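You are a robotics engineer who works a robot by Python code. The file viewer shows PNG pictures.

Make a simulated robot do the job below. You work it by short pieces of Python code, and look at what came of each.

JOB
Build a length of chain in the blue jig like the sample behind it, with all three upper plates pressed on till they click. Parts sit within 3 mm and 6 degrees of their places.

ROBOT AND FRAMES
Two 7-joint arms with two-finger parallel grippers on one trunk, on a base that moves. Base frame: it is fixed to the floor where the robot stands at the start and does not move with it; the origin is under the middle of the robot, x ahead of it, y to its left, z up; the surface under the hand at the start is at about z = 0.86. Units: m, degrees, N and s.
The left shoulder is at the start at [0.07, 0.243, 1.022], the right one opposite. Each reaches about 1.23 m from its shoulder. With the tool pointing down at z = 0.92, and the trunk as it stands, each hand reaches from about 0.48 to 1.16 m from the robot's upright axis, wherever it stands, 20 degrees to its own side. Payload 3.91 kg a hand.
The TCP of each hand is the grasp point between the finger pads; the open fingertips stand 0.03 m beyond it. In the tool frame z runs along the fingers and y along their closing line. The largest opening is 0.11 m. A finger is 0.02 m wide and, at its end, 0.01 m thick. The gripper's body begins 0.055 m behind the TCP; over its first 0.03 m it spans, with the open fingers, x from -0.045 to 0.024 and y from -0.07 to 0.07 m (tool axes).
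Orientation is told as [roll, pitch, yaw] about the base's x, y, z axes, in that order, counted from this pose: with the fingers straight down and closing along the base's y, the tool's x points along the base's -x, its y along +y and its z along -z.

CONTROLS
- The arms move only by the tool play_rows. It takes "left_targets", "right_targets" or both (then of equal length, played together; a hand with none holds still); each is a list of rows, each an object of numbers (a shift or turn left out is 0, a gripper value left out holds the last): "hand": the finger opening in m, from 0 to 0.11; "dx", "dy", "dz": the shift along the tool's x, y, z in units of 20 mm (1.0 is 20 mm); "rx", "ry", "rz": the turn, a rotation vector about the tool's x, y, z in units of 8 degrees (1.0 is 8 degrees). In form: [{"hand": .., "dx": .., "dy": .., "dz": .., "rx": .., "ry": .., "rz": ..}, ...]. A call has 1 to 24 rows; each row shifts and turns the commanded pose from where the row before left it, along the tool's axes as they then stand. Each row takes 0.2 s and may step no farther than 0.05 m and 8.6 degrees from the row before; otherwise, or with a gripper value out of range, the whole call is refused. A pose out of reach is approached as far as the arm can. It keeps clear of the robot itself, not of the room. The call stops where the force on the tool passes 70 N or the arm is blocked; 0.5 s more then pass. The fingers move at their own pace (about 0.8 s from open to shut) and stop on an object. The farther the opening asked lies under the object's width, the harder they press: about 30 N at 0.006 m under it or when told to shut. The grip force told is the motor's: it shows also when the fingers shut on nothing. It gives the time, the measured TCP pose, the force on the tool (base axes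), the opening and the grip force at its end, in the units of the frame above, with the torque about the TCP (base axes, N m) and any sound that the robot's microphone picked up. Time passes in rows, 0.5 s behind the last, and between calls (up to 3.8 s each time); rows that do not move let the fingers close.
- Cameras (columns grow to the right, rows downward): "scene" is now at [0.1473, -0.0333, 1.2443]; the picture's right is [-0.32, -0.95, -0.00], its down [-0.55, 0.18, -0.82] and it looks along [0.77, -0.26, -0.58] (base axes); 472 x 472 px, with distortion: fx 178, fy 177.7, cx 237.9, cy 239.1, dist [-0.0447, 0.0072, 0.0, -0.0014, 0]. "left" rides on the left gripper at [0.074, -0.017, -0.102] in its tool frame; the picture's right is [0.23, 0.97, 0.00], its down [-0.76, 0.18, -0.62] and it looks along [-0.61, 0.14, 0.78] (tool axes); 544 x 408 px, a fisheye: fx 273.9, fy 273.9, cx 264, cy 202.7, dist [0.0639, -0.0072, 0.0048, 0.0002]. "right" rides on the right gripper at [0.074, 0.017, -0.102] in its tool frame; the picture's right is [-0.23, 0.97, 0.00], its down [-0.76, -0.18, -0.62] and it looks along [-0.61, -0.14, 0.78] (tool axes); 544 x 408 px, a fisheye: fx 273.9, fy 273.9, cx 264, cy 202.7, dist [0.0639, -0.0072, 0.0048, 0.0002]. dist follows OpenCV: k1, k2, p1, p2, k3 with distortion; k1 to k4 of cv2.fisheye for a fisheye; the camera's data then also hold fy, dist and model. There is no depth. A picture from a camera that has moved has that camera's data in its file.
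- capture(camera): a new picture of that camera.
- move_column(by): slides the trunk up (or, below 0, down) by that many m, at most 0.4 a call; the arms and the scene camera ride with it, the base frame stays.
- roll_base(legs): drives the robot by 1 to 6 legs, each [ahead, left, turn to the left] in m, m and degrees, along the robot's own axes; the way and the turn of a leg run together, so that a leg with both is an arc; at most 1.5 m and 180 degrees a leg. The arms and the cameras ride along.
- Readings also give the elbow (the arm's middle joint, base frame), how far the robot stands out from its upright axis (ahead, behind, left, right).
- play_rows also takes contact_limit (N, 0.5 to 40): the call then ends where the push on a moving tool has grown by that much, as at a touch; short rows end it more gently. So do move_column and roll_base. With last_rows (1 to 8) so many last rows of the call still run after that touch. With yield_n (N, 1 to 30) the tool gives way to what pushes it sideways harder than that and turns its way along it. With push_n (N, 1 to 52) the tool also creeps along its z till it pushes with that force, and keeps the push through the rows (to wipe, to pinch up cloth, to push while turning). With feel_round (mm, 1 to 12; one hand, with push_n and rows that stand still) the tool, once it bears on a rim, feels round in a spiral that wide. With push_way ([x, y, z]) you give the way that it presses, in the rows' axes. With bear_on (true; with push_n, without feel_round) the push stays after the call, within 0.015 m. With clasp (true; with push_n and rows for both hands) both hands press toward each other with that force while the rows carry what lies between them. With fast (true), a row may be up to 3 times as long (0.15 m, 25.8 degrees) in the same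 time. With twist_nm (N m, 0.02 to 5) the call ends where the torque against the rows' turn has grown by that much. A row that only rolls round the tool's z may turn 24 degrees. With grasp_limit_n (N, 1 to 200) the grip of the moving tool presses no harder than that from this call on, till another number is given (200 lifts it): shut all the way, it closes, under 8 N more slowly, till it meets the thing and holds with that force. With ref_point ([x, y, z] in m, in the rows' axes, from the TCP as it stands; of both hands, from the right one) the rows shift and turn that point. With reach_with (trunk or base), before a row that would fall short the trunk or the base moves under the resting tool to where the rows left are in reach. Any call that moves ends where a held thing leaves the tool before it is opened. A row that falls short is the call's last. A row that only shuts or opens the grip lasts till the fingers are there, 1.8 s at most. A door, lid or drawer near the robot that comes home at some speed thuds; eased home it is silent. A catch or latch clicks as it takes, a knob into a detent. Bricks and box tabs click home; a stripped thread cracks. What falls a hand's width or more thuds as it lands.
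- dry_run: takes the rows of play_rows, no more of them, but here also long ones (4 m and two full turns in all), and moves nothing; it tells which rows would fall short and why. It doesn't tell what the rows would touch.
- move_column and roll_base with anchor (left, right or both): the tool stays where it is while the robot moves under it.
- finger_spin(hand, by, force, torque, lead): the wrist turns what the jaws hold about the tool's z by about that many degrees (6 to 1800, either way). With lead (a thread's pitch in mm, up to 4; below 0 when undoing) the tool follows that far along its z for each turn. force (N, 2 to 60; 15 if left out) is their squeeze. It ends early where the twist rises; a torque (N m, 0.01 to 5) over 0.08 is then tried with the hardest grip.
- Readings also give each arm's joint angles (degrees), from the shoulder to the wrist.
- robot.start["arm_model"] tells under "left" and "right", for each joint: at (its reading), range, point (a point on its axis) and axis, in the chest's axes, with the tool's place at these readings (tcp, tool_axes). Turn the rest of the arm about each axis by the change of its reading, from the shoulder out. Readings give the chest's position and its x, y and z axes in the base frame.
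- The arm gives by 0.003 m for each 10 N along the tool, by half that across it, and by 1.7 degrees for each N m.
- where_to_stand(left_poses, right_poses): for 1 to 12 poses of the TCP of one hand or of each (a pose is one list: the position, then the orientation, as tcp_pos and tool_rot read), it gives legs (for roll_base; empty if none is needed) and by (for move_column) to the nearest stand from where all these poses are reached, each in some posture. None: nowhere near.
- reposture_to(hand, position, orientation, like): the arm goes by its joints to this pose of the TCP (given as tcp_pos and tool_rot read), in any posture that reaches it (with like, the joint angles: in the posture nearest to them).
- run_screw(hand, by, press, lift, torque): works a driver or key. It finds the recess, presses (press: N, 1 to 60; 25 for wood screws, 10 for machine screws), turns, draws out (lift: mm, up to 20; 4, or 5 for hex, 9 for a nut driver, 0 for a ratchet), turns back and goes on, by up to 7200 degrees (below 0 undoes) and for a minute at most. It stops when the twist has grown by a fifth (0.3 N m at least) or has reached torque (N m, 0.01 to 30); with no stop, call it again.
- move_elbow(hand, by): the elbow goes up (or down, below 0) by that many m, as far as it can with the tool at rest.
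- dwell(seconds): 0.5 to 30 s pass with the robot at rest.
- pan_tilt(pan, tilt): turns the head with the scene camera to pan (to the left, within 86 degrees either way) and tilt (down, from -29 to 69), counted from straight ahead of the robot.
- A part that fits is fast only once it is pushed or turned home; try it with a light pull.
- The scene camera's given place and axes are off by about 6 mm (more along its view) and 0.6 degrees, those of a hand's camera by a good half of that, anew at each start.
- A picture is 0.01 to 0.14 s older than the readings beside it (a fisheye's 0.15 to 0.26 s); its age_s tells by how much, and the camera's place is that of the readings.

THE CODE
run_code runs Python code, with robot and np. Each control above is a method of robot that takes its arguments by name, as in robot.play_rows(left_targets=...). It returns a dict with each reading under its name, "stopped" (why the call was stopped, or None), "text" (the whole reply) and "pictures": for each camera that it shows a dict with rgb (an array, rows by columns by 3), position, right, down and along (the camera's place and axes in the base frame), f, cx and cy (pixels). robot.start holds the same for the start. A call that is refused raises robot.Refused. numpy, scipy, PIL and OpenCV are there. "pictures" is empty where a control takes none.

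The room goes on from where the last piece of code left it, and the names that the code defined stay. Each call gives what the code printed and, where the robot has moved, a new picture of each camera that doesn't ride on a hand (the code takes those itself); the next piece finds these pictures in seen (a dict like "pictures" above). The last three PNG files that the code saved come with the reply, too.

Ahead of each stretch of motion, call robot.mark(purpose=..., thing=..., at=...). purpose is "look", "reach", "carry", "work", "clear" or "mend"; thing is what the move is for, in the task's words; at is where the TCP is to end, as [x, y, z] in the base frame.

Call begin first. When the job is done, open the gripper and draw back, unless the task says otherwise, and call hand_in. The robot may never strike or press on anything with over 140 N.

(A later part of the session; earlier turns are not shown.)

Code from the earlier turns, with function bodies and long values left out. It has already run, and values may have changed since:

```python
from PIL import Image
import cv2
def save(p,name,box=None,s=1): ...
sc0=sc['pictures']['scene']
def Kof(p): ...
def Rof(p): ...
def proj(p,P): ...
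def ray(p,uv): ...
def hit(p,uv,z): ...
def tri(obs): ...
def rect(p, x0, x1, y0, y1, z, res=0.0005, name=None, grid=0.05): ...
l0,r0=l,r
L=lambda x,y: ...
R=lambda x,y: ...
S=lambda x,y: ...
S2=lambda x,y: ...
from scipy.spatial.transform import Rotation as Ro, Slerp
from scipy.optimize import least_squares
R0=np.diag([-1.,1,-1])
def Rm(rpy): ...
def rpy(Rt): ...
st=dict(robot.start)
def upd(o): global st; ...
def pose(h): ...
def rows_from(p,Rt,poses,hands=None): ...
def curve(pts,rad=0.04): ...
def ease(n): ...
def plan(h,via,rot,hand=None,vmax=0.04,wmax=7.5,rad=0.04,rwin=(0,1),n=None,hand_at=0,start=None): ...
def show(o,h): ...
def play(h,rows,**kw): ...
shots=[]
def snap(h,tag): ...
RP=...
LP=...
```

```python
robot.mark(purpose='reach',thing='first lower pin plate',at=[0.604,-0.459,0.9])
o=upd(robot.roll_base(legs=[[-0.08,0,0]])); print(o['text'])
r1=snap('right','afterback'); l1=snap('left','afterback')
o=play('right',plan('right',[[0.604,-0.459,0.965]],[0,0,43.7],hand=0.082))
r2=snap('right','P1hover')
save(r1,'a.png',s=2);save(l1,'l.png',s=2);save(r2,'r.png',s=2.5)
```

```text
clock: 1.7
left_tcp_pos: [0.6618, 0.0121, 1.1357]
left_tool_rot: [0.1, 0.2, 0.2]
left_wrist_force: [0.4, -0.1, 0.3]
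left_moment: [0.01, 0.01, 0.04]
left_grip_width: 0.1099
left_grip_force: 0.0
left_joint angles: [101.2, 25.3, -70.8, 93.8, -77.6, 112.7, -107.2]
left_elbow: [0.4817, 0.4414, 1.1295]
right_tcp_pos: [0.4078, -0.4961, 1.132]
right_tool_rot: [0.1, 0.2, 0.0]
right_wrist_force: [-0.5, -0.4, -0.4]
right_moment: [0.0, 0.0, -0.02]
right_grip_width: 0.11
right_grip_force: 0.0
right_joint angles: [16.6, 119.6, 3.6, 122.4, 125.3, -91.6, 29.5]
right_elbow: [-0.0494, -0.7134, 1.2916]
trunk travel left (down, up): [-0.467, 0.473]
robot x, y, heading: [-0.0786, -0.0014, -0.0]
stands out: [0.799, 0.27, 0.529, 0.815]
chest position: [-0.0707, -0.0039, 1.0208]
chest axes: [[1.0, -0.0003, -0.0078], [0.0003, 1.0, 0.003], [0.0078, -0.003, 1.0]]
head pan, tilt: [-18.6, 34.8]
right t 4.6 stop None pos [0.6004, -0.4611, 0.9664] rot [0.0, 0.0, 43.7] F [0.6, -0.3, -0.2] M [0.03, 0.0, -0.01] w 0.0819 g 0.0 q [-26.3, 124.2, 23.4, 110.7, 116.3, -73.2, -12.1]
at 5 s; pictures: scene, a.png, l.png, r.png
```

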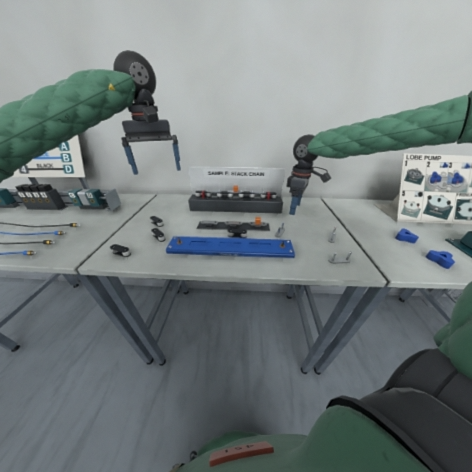

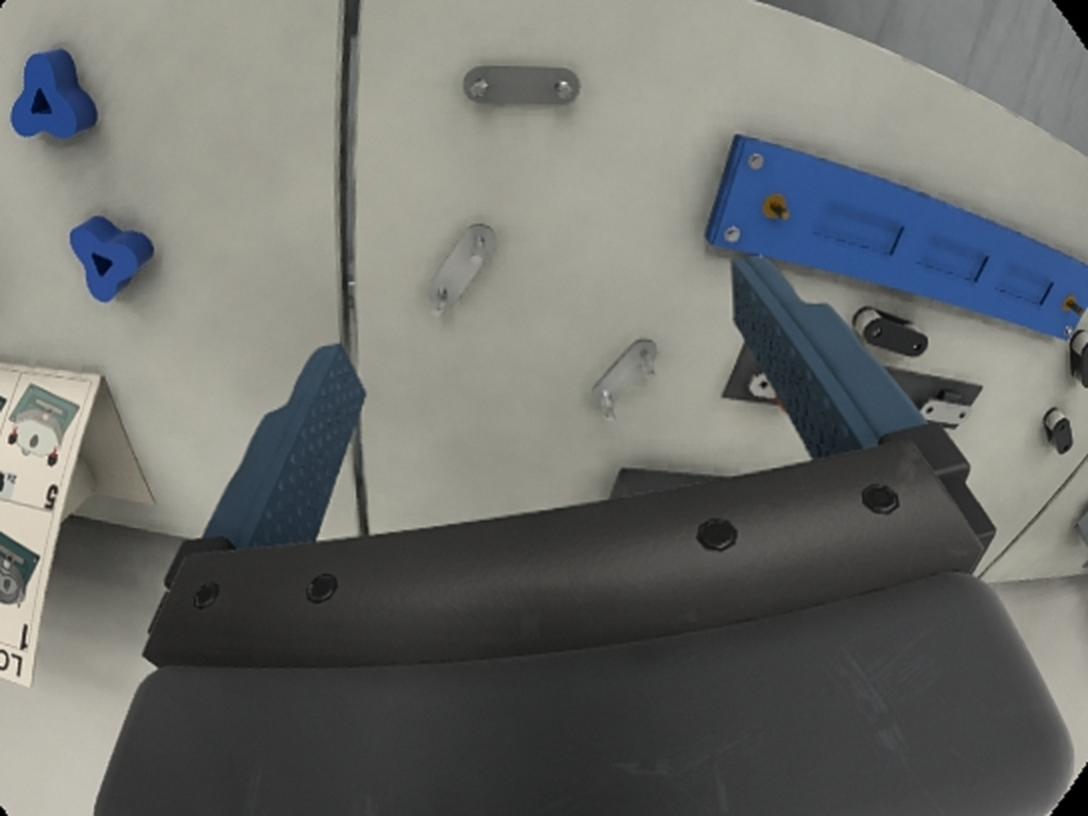

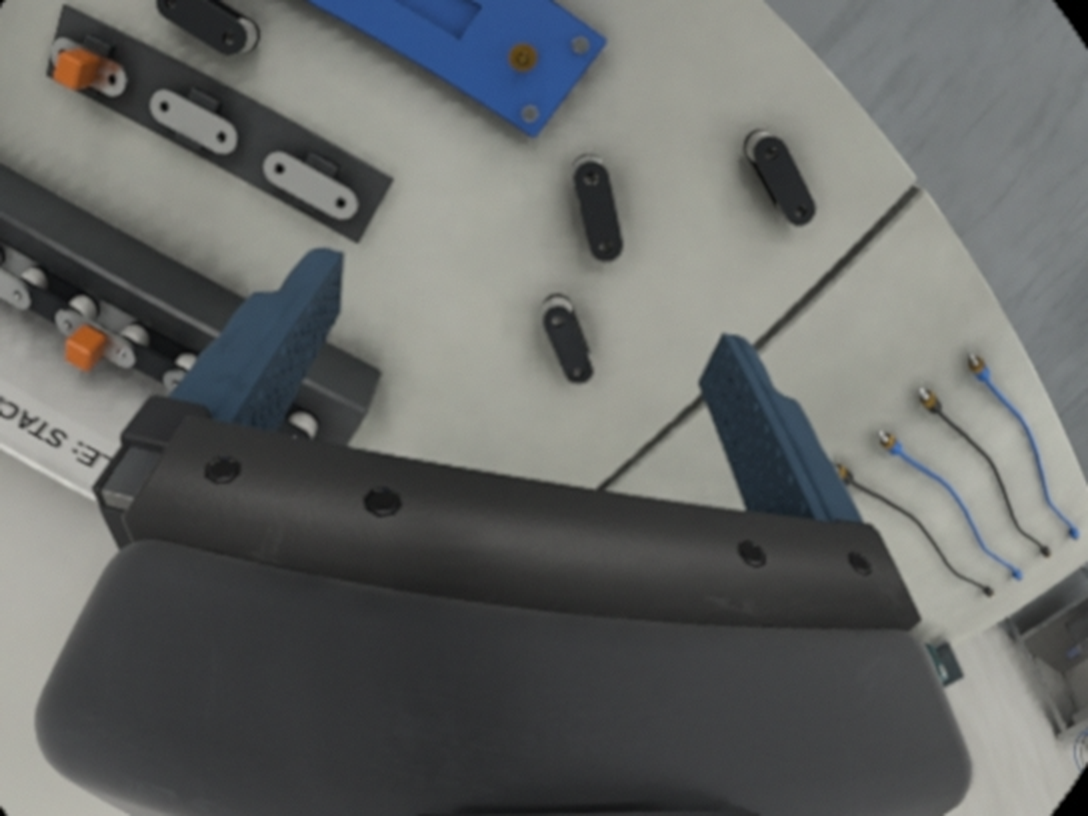

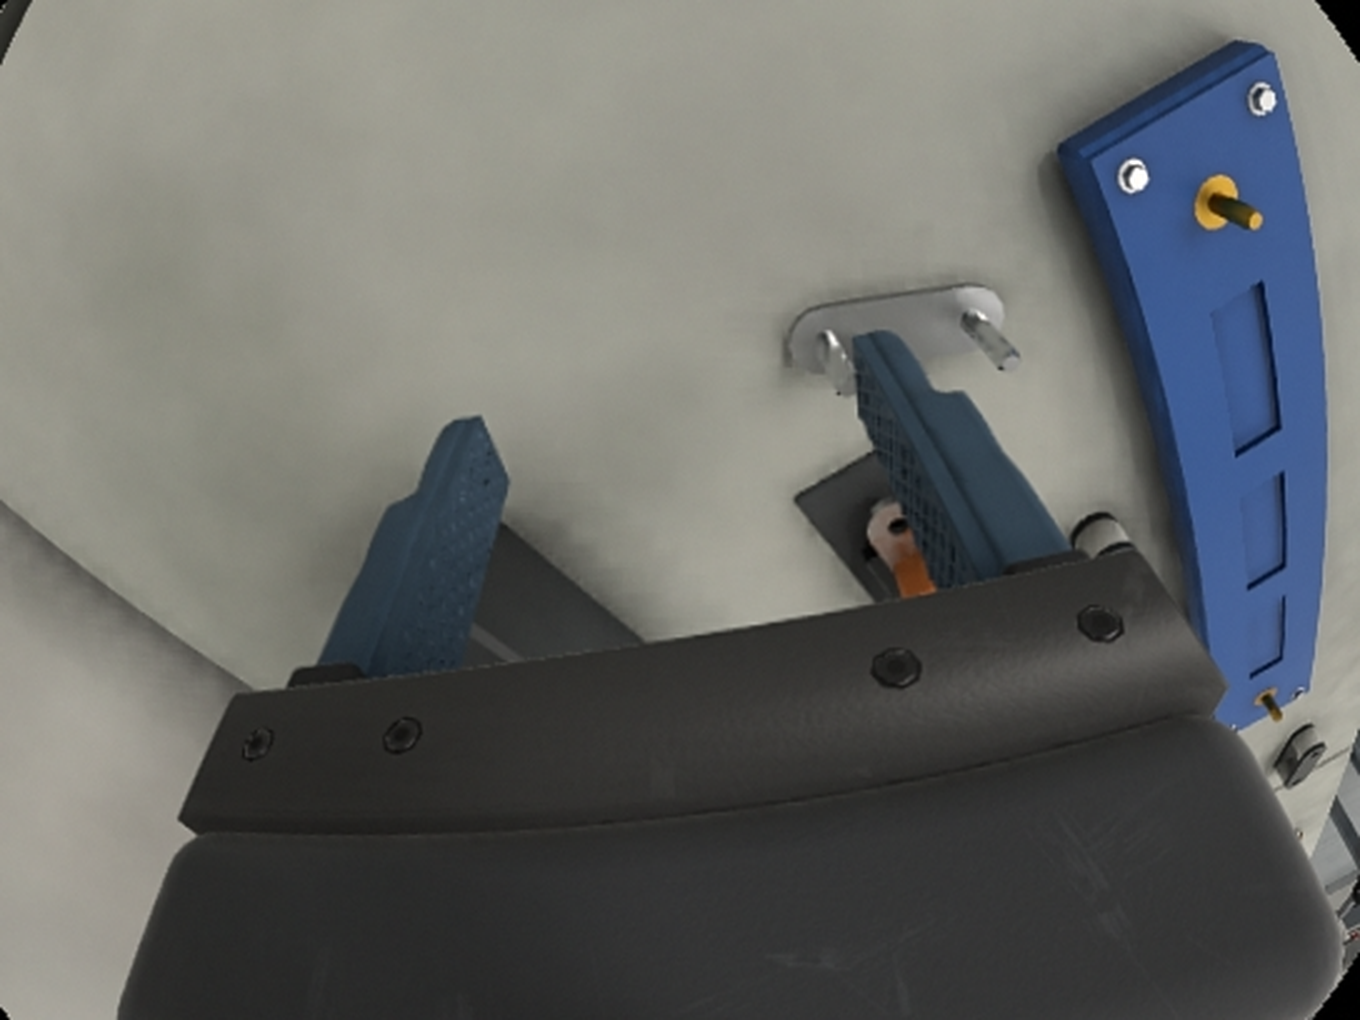

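```python
print({k:v for k,v in r2.items() if k!='rgb'})
print(hit(r2,np.array([[973,320],[829,345]])/2.5-.5,0.863))
print(hit(r2,np.array([[1216,202]])/2.5-.5,0.875))
print(hit(r1,np.array([[775,207]])/2-.5,0.875))
print(hit(r1,np.array([[643,353],[605,396],[480,88],[563,88]])/2-.5,0.863))
print(proj(r2,[[0.604,-0.459,0.863]])*2.5)
rect(r2,0.35,0.9,-0.6,0.15,0.863,0.0006,'r.png');rect(r1,0.35,0.9,-0.6,0.15,0.863,0.0006,'a.png');
```

```text
{'position': array([ 0.5365, -0.4989,  1.0675]), 'right': array([-0.508 ,  0.8613,  0.0002]), 'down': array([0.6742, 0.3976, 0.6225]), 'along': array([ 0.536 ,  0.3163, -0.7827]), 'f': 273.9, 'cx': 264.0, 'cy': 202.7, 'fy': 273.9, 'dist': array([ 0.0639, -0.0072,  0.0048,  0.0002]), 'model': 'fisheye', 'age_s': 0.169, 'tag': 'P1hover', 'hand': 'right', 'tcp': array([ 0.6004, -0.4611,  0.9664]), 'rot': array([ 0. ,  0. , 43.7]), 'w': 0.0819}
[[ 0.5544 -0.3673  0.863 ]
 [ 0.5893 -0.4035  0.863 ]]
[[ 0.4692 -0.3312  0.875 ]]
[[ 0.477 -0.336  0.875]]
[[ 0.5867 -0.4428  0.863 ]
 [ 0.623  -0.4797  0.863 ]
 [ 0.363  -0.5166  0.863 ]
 [ 0.3752 -0.4658  0.863 ]]
[[660.1117 296.1448]]
at 5 s; pictures: r.png, a.png
```

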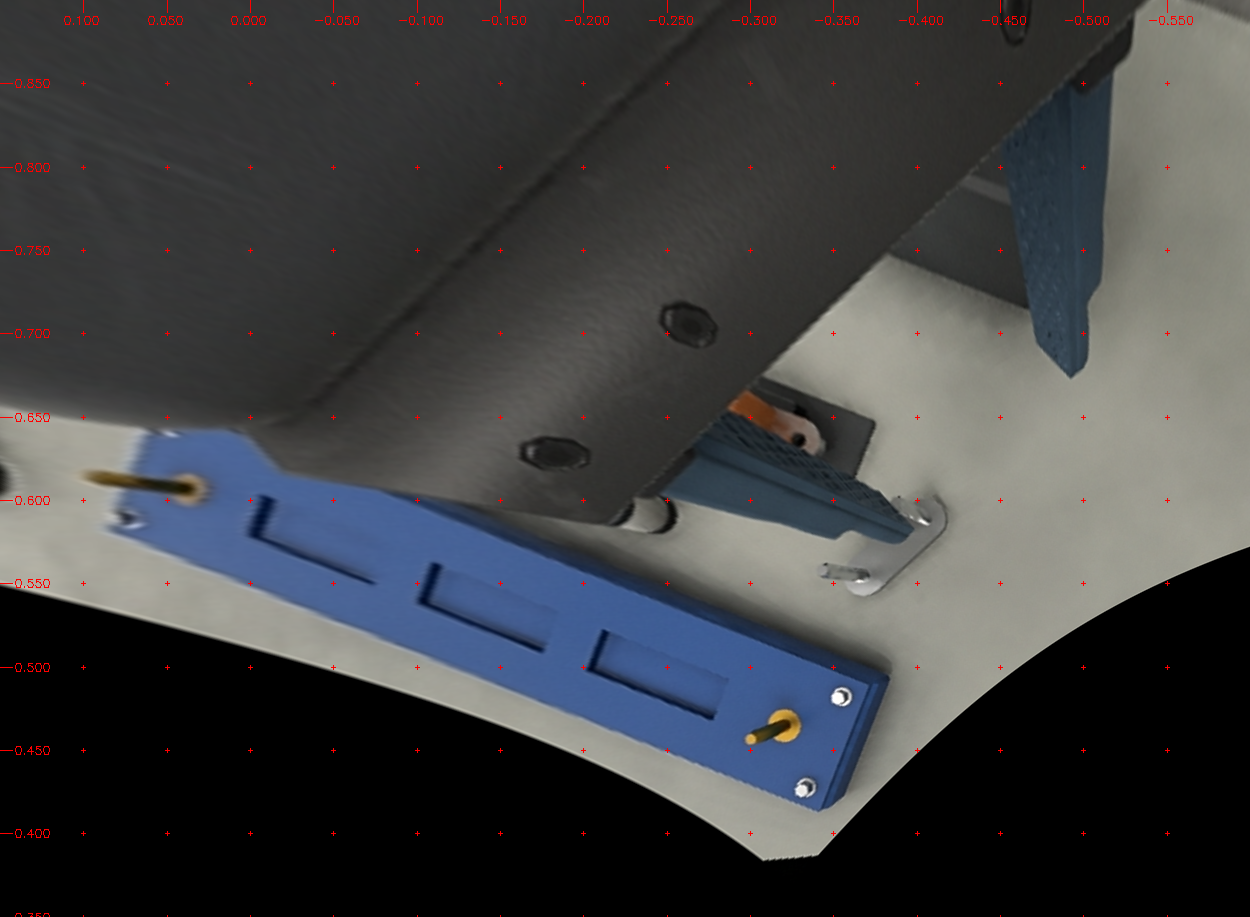

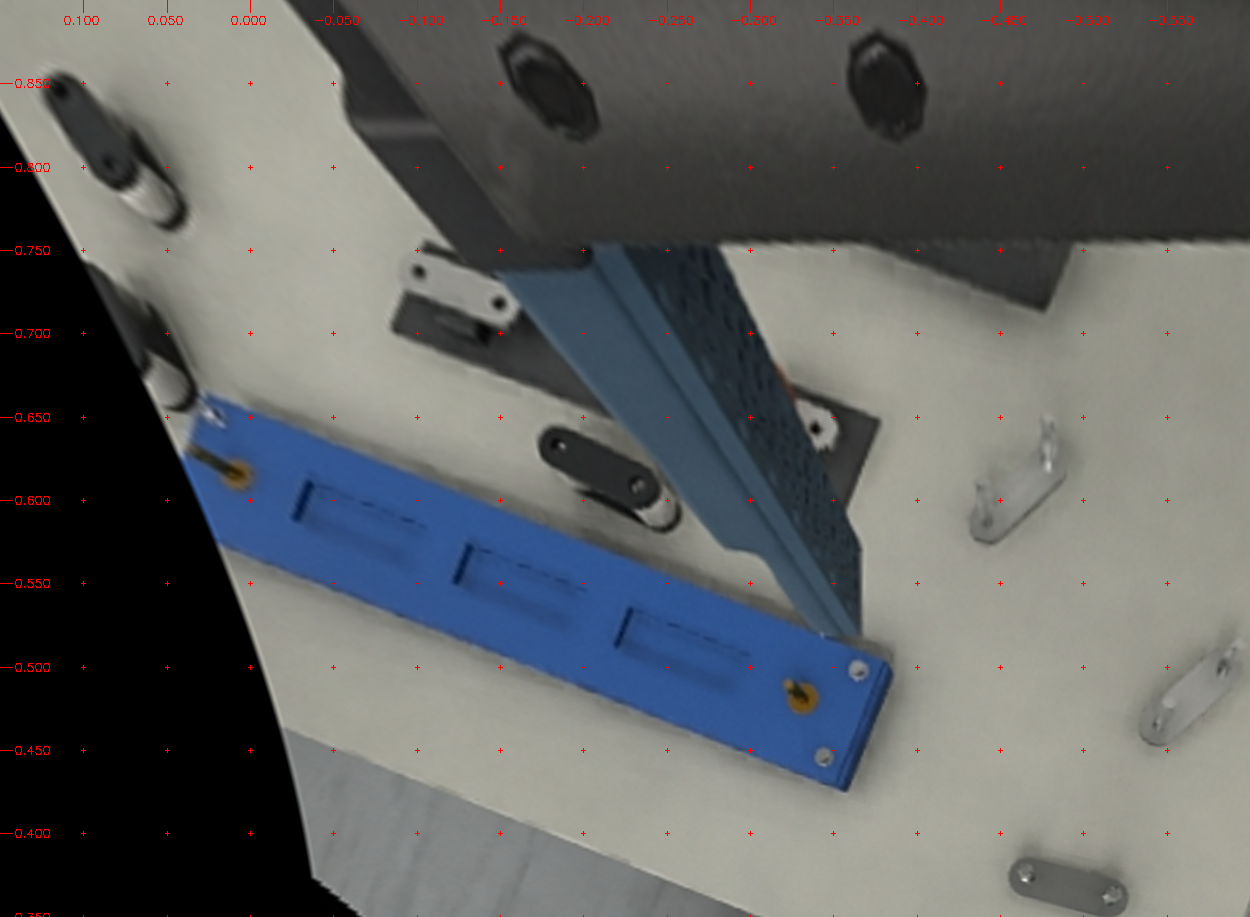

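```python
c=robot.capture(camera='right'); print(c['text'])
r3=snap('right','P1hover2'); l2=snap('left','rest')
print(r3['position'],l2['position'],l1['position'])
sc1=robot.capture(camera='scene')['pictures']['scene']
save(r3,'r.png',(290,0,544,300),4.5); save(sc1,'a.png',(90,160,400,310),4.5); save(l2,'l.png',s=2)
print(st['text'])
```

```text
taken
[ 0.5365 -0.4989  1.0675] [ 0.5855 -0.0053  1.2384] [ 0.5865 -0.0063  1.2381]
clock: 4.6
left_tcp_pos: [0.6604, 0.0107, 1.1365]
left_tool_rot: [0.1, 0.1, 0.1]
left_wrist_force: [-0.9, 0.3, -0.3]
left_moment: [0.01, -0.01, -0.04]
left_grip_width: 0.1099
left_grip_force: 0.0
left_joint angles: [101.3, 25.3, -70.7, 94.1, -77.5, 112.8, -106.9]
left_elbow: [0.4841, 0.4443, 1.1321]
right_tcp_pos: [0.6004, -0.4611, 0.9664]
right_tool_rot: [0.0, 0.0, 43.7]
right_wrist_force: [0.6, -0.3, -0.2]
right_moment: [0.03, 0.0, -0.01]
right_grip_width: 0.0819
right_grip_force: 0.0
right_joint angles: [-26.3, 124.2, 23.4, 110.7, 116.3, -73.2, -12.1]
right_elbow: [0.1603, -0.6838, 1.2921]
right joints allow a turn about the tool's z of: [200.0, -160.0]
trunk travel left (down, up): [-0.467, 0.473]
robot x, y, heading: [-0.0783, -0.0013, -0.0]
stands out: [0.797, 0.27, 0.529, 0.785]
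chest position: [-0.0692, -0.0024, 1.0199]
chest axes: [[1.0, -0.0001, -0.009], [0.0001, 1.0, 0.0027], [0.009, -0.0027, 1.0]]
head pan, tilt: [-18.6, 34.8]
at 5 s; pictures: r.png, a.png, l.png
```

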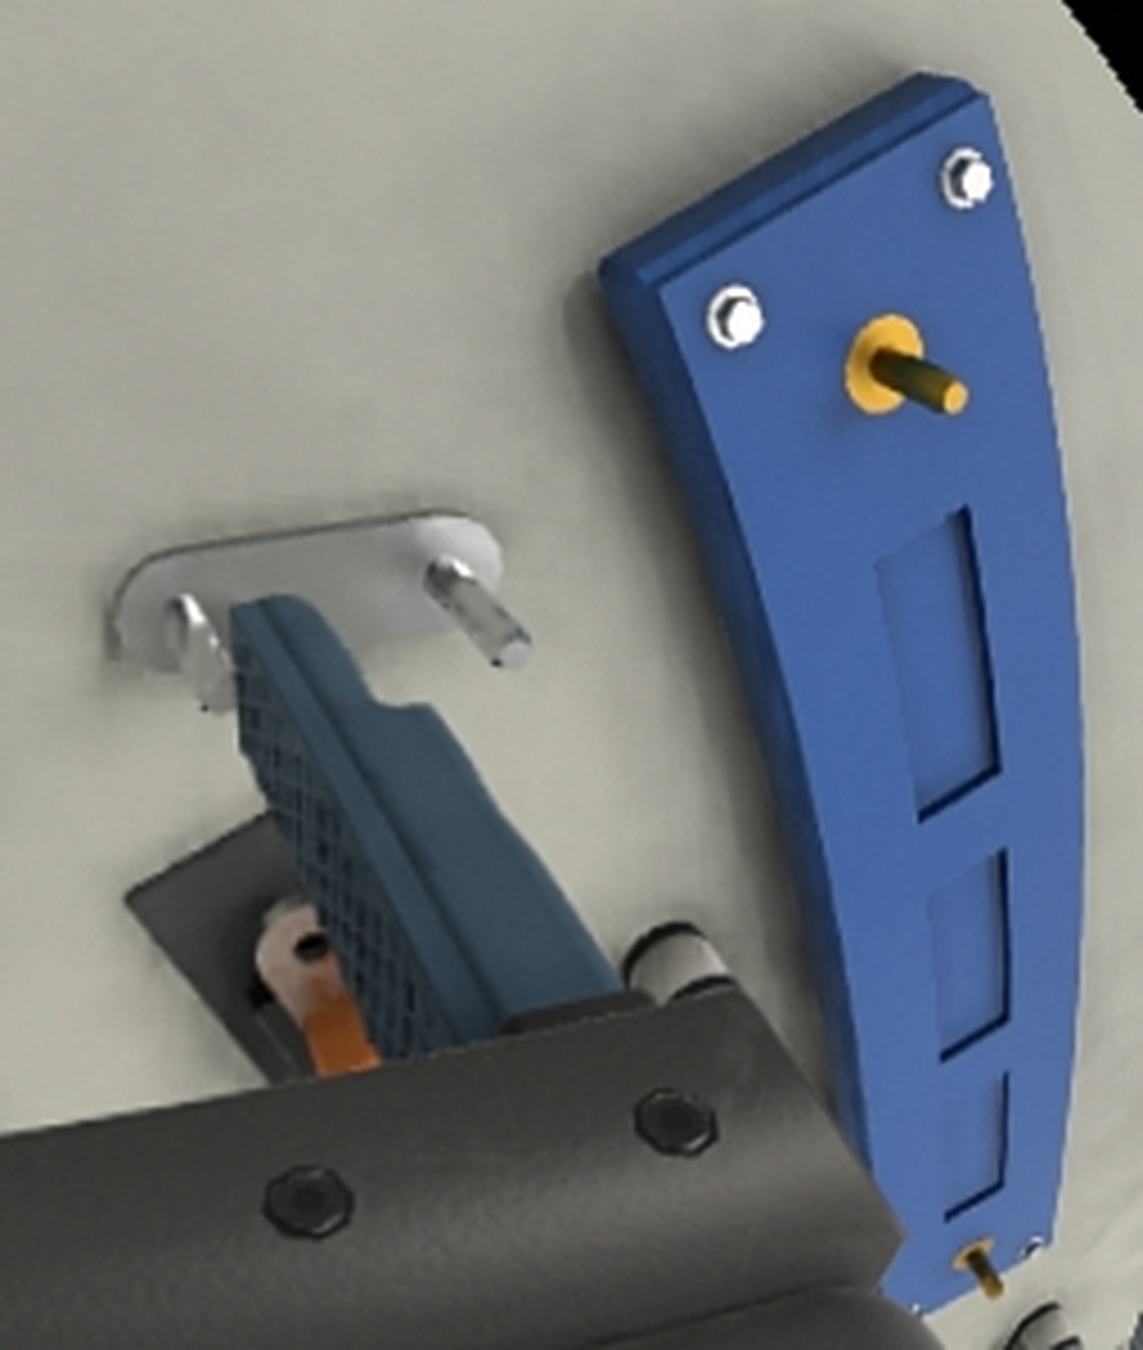

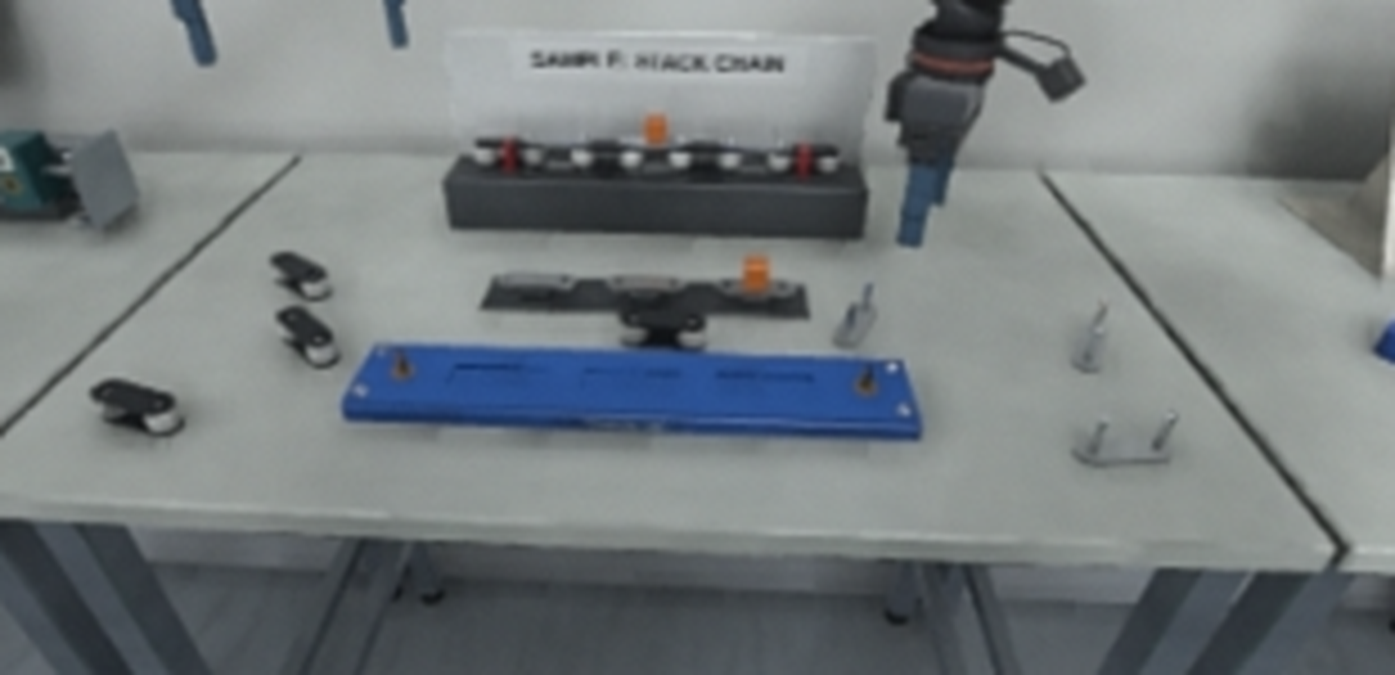

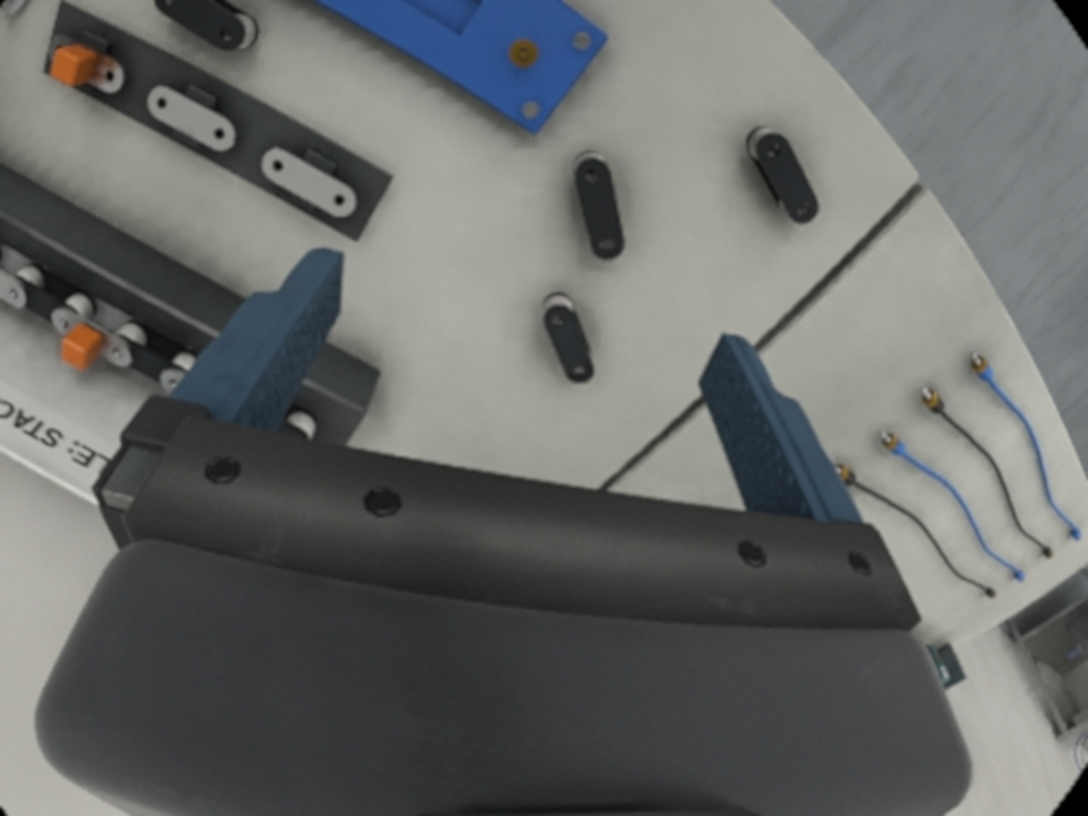

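```python
robot.mark(purpose='reach',thing='first lower pin plate',at=[0.572,-0.386,0.898])
o=play('right',plan('right',[[0.572,-0.386,0.935]],[0,0,44],vmax=0.03))
r4=snap('right','P1hover3')
save(r4,'r.png',s=2.5); save(r4,'a.png',(170,80,380,230),6)
```

```text
right t 6.0 stop None pos [0.5727, -0.3822, 0.9352] rot [0.0, 0.1, 43.6] F [-0.3, 0.6, 0.7] M [-0.02, 0.06, -0.03] w 0.0819 g 0.0 q [-28.9, 128.0, 25.1, 118.1, 115.7, -67.4, -3.0]
at 6 s; pictures: scene, r.png, a.png
```

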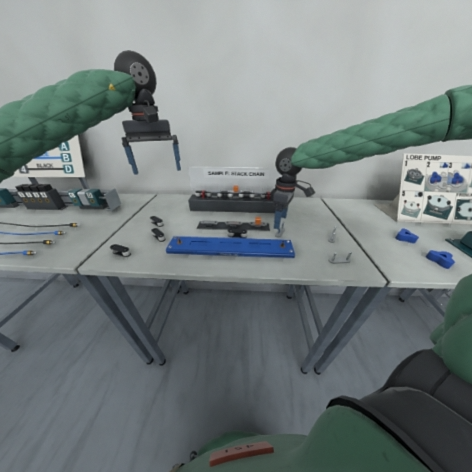

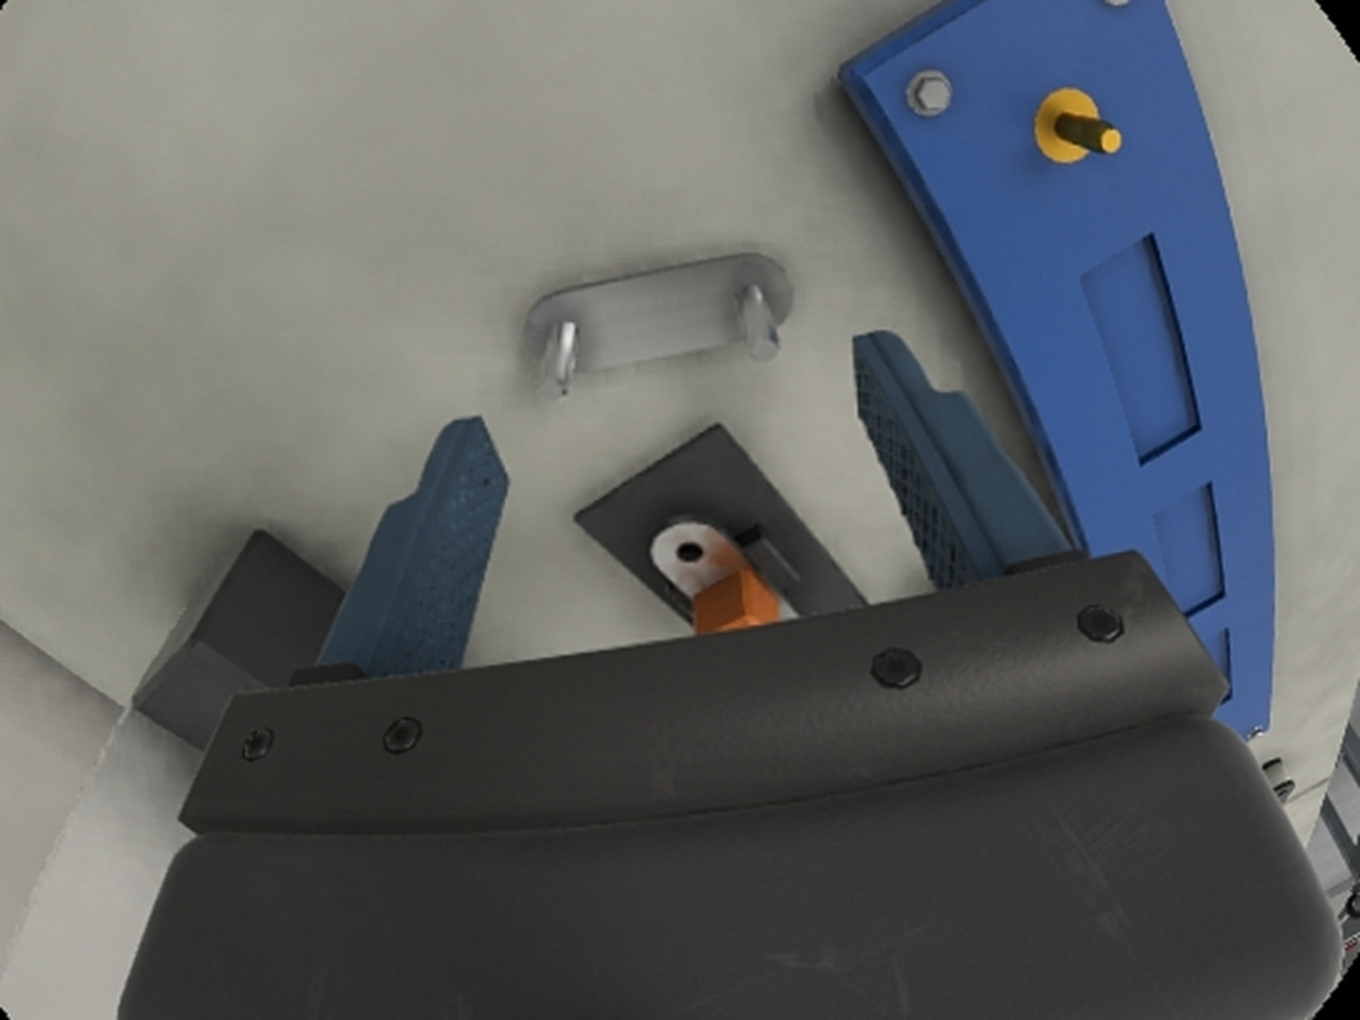

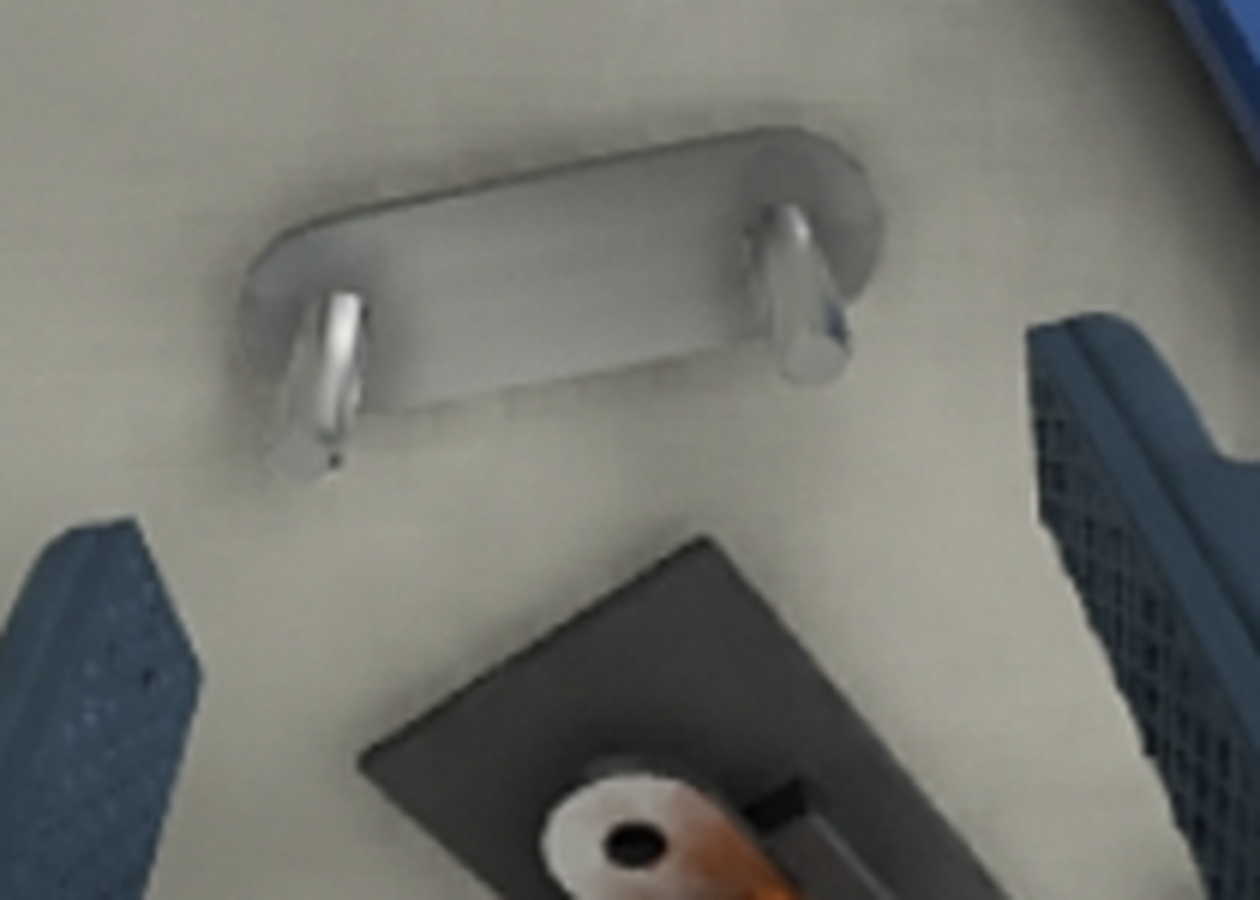

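```python
for s in shots:
    Rt=Rm(s['rot']); print(s['hand'],s['tag'],Rt.T@(s['position']-s['tcp']),Ro.from_matrix(Rt.T@Rof(s).T).as_rotvec(degrees=True))
print(robot.start['text'])
print(st['text'])
```

```text
left start [ 0.0753 -0.0197 -0.1008] [-32.4624 -25.7674  73.7002]
right start [ 0.0742  0.0199 -0.1022] [-27.5305 -34.5271  98.6071]
right afterback [ 0.074   0.0176 -0.0999] [-27.4625 -34.6108  98.8676]
left afterback [ 0.0757 -0.018  -0.1022] [-32.5001 -25.818   73.7957]
right P1hover [ 0.0723  0.0168 -0.1011] [-27.3648 -34.4878  98.7985]
right P1hover2 [ 0.0723  0.0168 -0.1011] [-27.3648 -34.4878  98.7985]
left rest [ 0.0751 -0.0157 -0.1018] [-32.5757 -25.8277  73.8265]
right P1hover3 [ 0.0724  0.0156 -0.102 ] [-27.4616 -34.5628  98.5842]
clock: 0.0
left_tcp_pos: [0.7401, 0.0131, 1.1375]
left_tool_rot: [0.1, 0.1, 0.1]
left_wrist_force: [-0.1, -0.1, -0.2]
left_moment: [0.0, -0.03, 0.02]
left_grip_width: 0.1099
left_grip_force: 0.1
left_joint angles: [101.2, 25.3, -70.8, 94.0, -77.6, 112.7, -107.1]
left_elbow: [0.5618, 0.4413, 1.1307]
right_tcp_pos: [0.486, -0.4981, 1.1317]
right_tool_rot: [0.1, 0.1, 0.0]
right_wrist_force: [0.7, -0.2, 0.9]
right_moment: [0.01, 0.01, -0.03]
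right_grip_width: 0.11
right_grip_force: 0.1
right_joint angles: [16.8, 119.6, 3.5, 122.5, 125.3, -91.6, 29.5]
right_elbow: [0.0294, -0.7145, 1.2904]
trunk travel left (down, up): [-0.467, 0.473]
robot x, y, heading: [-0.0039, 0.0, -0.0]
stands out: [0.797, 0.27, 0.529, 0.815]
chest position: [0.0076, -0.0036, 1.0206]
chest axes: [[1.0, 0.0, -0.0074], [0.0, 1.0, 0.003], [0.0074, -0.003, 1.0]]
head pan, tilt: [-18.6, 34.8]
clock: 6.0
left_tcp_pos: [0.6606, 0.0105, 1.1364]
left_tool_rot: [0.1, 0.1, 0.1]
left_wrist_force: [-1.0, -0.7, -0.6]
left_moment: [0.01, -0.01, 0.02]
left_grip_width: 0.1099
left_grip_force: 0.1
left_joint angles: [101.3, 25.2, -70.7, 94.1, -77.5, 112.8, -106.9]
left_elbow: [0.4827, 0.4402, 1.1307]
right_tcp_pos: [0.5727, -0.3822, 0.9352]
right_tool_rot: [0.0, 0.1, 43.6]
right_wrist_force: [-0.3, 0.6, 0.7]
right_moment: [-0.02, 0.06, -0.03]
right_grip_width: 0.0819
right_grip_force: 0.0
right_joint angles: [-28.9, 128.0, 25.1, 118.1, 115.7, -67.4, -3.0]
right_elbow: [0.1914, -0.6576, 1.308]
right joints allow a turn about the tool's z of: [190.0, -170.0]
trunk travel left (down, up): [-0.467, 0.473]
robot x, y, heading: [-0.0784, -0.0014, -0.0]
stands out: [0.797, 0.27, 0.529, 0.763]
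chest position: [-0.0691, -0.002, 1.0199]
chest axes: [[1.0, -0.0003, -0.0092], [0.0003, 1.0, 0.0023], [0.0092, -0.0023, 1.0]]
head pan, tilt: [-18.6, 34.8]
at 6 s; pictures: none, as the robot has not moved
```

```python
def mount(h):
    S_=[s for s in shots if s['hand']==h]
    return np.mean([Rm(s['rot']).T@(s['position']-s['tcp']) for s in S_],0), Ro.from_matrix([Rm(s['rot']).T@Rof(s).T for s in S_]).mean().as_matrix()
l3=snap('left','rest2')
for h in('right','left'):
    t,Rc=mount(h); print(t,Rc.T)
    t=np.array([0.074,0.017 if h=='right' else -0.017,-0.102])
    for s in shots:
        if s['hand']==h:
            Rt=Rof(s).T@Rc.T; print(s['tag'],s['position']-Rt@t,rpy(Rt),s['tcp'],s['rot'])
```

```text
[ 0.0731  0.0173 -0.1013] [[-0.2269  0.9739 -0.0003]
 [-0.7614 -0.1775 -0.6235]
 [-0.6073 -0.1412  0.7818]]
start [ 0.486 -0.495  1.132] [0.1134 0.0372 0.1263] [ 0.486  -0.4981  1.1317] [0.1 0.1 0. ]
afterback [ 0.4078 -0.4957  1.13  ] [ 0.1144  0.1454 -0.1468] [ 0.4078 -0.4961  1.132 ] [0.1 0.2 0. ]
P1hover [ 0.6017 -0.4602  0.9654] [ 0.0123  0.077  43.6458] [ 0.6004 -0.4611  0.9664] [ 0.   0.  43.7]
P1hover2 [ 0.6017 -0.4602  0.9654] [ 0.0123  0.077  43.6458] [ 0.6004 -0.4611  0.9664] [ 0.   0.  43.7]
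P1hover3 [ 0.5748 -0.382   0.9352] [-0.0525  0.0635 43.7287] [ 0.5727 -0.3822  0.9352] [ 0.   0.1 43.6]
[ 0.0753 -0.0173 -0.1016] [[ 0.2268  0.974  -0.0002]
 [-0.7615  0.1771 -0.6235]
 [-0.6072  0.1416  0.7818]]
start [0.7387 0.0104 1.1362] [0.0454 0.1526 0.1914] [0.7401 0.0131 1.1375] [0.1 0.1 0.1]
afterback [0.6601 0.0111 1.1359] [0.0755 0.2097 0.1899] [0.6618 0.0121 1.1357] [0.1 0.2 0.2]
rest [0.6594 0.012  1.1364] [0.1344 0.0642 0.0643] [0.6604 0.0107 1.1365] [0.1 0.1 0.1]
rest2 [0.6596 0.0117 1.1363] [0.1448 0.0735 0.0543] [0.6606 0.0105 1.1364] [0.1 0.1 0.1]
at 6 s; pictures: none, as the robot has not moved
```

```python
def crop(p,cx,cy,w,h=None,s=12,pts=None,lines=None,gain=None):
    h=h or w; x0=int(round(cx-w/2));y0=int(round(cy-h/2))
    im=np.array(Image.fromarray(p['rgb']).crop((x0,y0,x0+w,y0+h)).resize((int(w*s),int(h*s)),Image.BICUBIC))
    if gain:
        im=(255*(im/255.)**gain).astype(np.uint8)
    T=lambda uv:((np.asarray(uv)-[x0,y0]+.5)*s-.5)
    step=5 if s>=10 else 10 if s>=5 else 20
    for gx in range(-(-x0//step)*step,x0+w,step):
        c=int(T((gx,0))[0]); cv2.line(im,(c,0),(c,6),(255,255,0),1); cv2.putText(im,str(gx),(c-12,18),0,0.35,(255,255,0),1)
    for gy in range(-(-y0//step)*step,y0+h,step):
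        c=int(T((0,gy))[1]); cv2.line(im,(0,c),(6,c),(255,255,0),1); cv2.putText(im,str(gy),(8,c+4),0,0.35,(255,255,0),1)
    if pts is not None:
        for q in T(pts): cv2.drawMarker(im,tuple(int(round(a)) for a in q),(255,0,0),0,9,1)
    if lines is not None:
        for ln in lines:
            col=(255,0,0)
            if isinstance(ln,tuple): ln,col=ln
            cv2.polylines(im,[np.round(T(ln)*16).astype(np.int32)],False,col,1,cv2.LINE_AA,4)
    return im
def out(ims,name,cols=None):
    if not isinstance(ims,list): ims=[ims]
    cols=cols or len(ims); H=max(i.shape[0] for i in ims);W=max(i.shape[1] for i in ims)
    rows=-(-len(ims)//cols); A=np.zeros((rows*H,cols*W,3),np.uint8)
    for k,i in enumerate(ims): A[k//cols*H:k//cols*H+i.shape[0],k%cols*W:k%cols*W+i.shape[1]]=i
    Image.fromarray(A).save(name)
MR={h:mount(h)[1] for h in('left','right')}
MT={'right':np.array([0.074,0.017,-0.102]),'left':np.array([0.074,-0.017,-0.102])}
def toolcam(h,p=None,t=None,Rc=None):
    q=dict(p or r0); Rc=MR[h] if Rc is None else Rc
    q.update(position=MT[h] if t is None else t,right=Rc[:,0],down=Rc[:,1],along=Rc[:,2]); return q
def tips(w): return np.array([[.01,-w/2,.03],[-.01,-w/2,.03],[.01,w/2,.03],[-.01,w/2,.03]])
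ims=[]
for s in (r0,r4,l0):
    uv=proj(toolcam(s['hand']),tips(s['w'])); print(uv)
    for k in(0,2): ims.append(crop(s,*uv[k:k+2].mean(0),50,s=10,pts=uv))
out(ims,'a.png',2)
```

```text
[[167.7243 166.7309]
 [180.9953 193.671 ]
 [361.4338 126.4178]
 [362.7315 158.4952]]
[[189.5222 161.372 ]
 [201.8104 189.316 ]
 [335.8782 130.8008]
 [338.897  162.7421]]
[[166.5361 126.4682]
 [165.2437 158.5477]
 [360.0951 166.6778]
 [346.8379 193.6253]]
at 6 s; pictures: a.png
```

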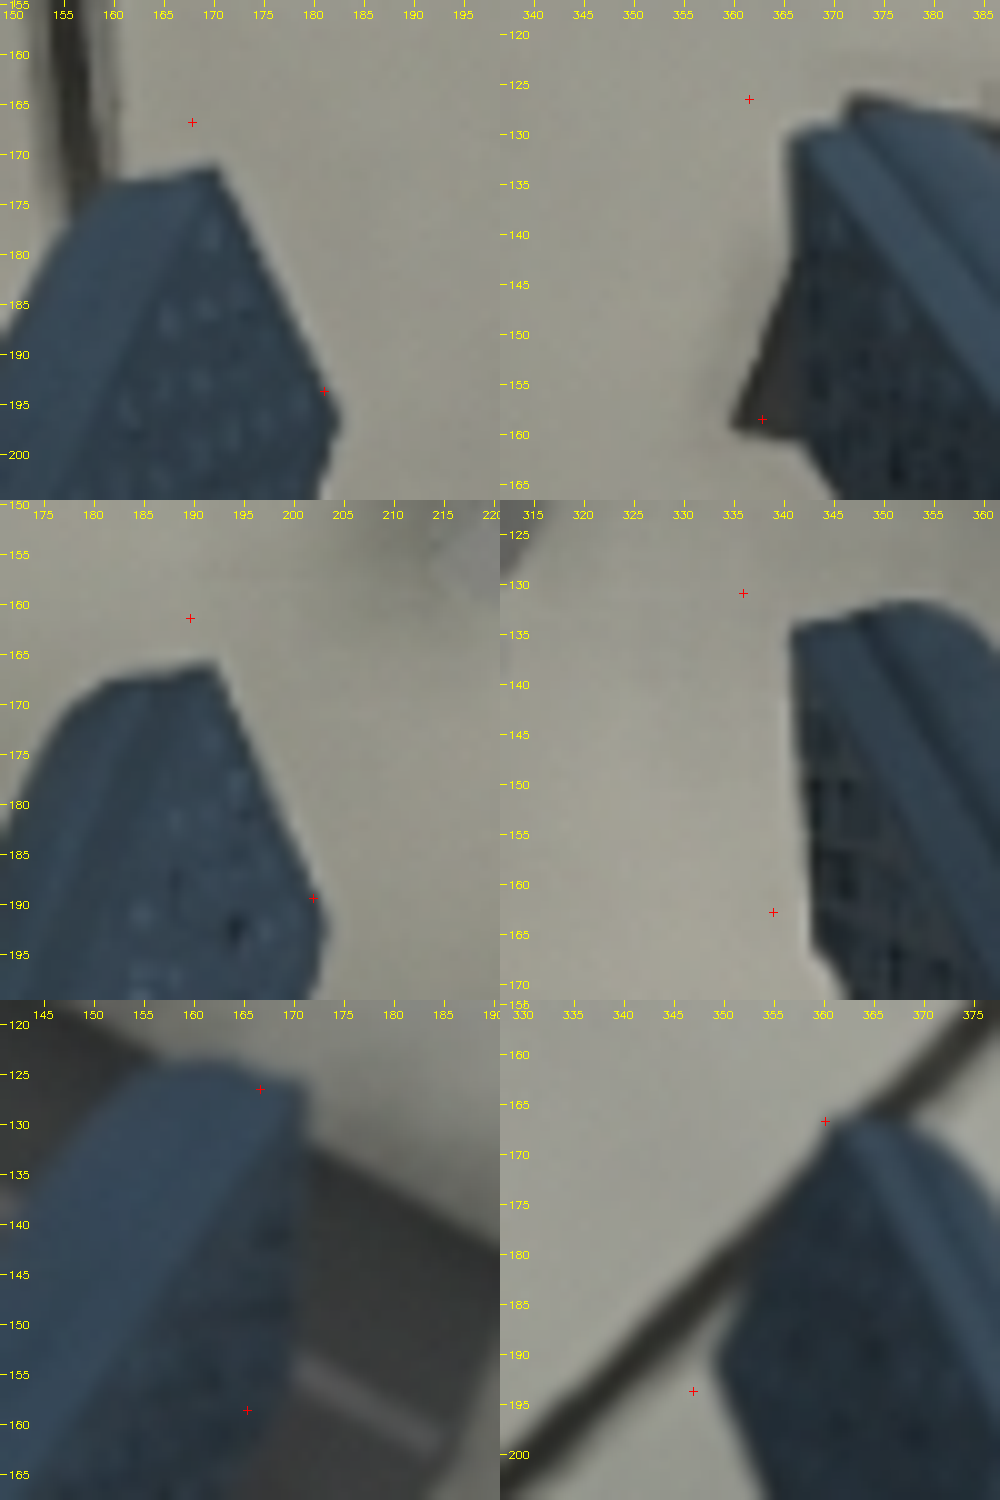

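```python
TIPOBS={'right':[(0.11,[(170.4,171.0),(182.8,196.7),(365.2,129.9),(366.9,160.9)]),(0.0819,[(192.2,165.6),(203.4,192.5),(340.5,133.9),(342.7,166.0)])],'left':[]}
def fitmount(h):
    def res(x):
        c=toolcam(h,t=MT[h]+x[:3]/1000,Rc=Ro.from_rotvec(x[3:6],degrees=True).as_matrix()@MR[h]); r=[]
        for w,uv in TIPOBS[h]:
            T=tips(w); T[:,0]*=1+x[6]/10
            r+=list(((proj(c,T)-uv)/0.3).ravel())
        return np.r_[r,x[:3]/3,x[3:6]/0.3,x[6]/0.5]
    s=least_squares(res,np.zeros(7)); print(s.x,s.fun*0.3); return s.x
xm=fitmount('right')
ims=[crop(r4,440,130,200,260,s=4),crop(r3,480,160,130,300,s=4)]
out(ims,'a.png')
out([crop(r0,445,75,200,150,s=5),crop(r1,445,120,200,130,s=5)],'r.png',1)
out([rect(r4,0.43,0.63,-0.44,-0.1,0.875,0.0003,grid=0.02),rect(r4,0.53,0.63,-0.44,-0.1,0.863,0.0003,grid=0.02)],'l.png',1)
```

```text
[ 0.594  -1.5208  2.2503 -0.0797  0.1939  0.1812 -0.3525] [-0.4559 -0.1998  0.107   0.2229  0.4965  0.0405 -0.1534  0.1436 -0.1595
 -0.1881  0.6162  0.0149 -0.4952  0.5251  0.0445 -0.5944  0.0594 -0.1521
  0.225  -0.0797  0.1939  0.1812 -0.2115]
at 6 s; pictures: a.png, r.png, l.png
```

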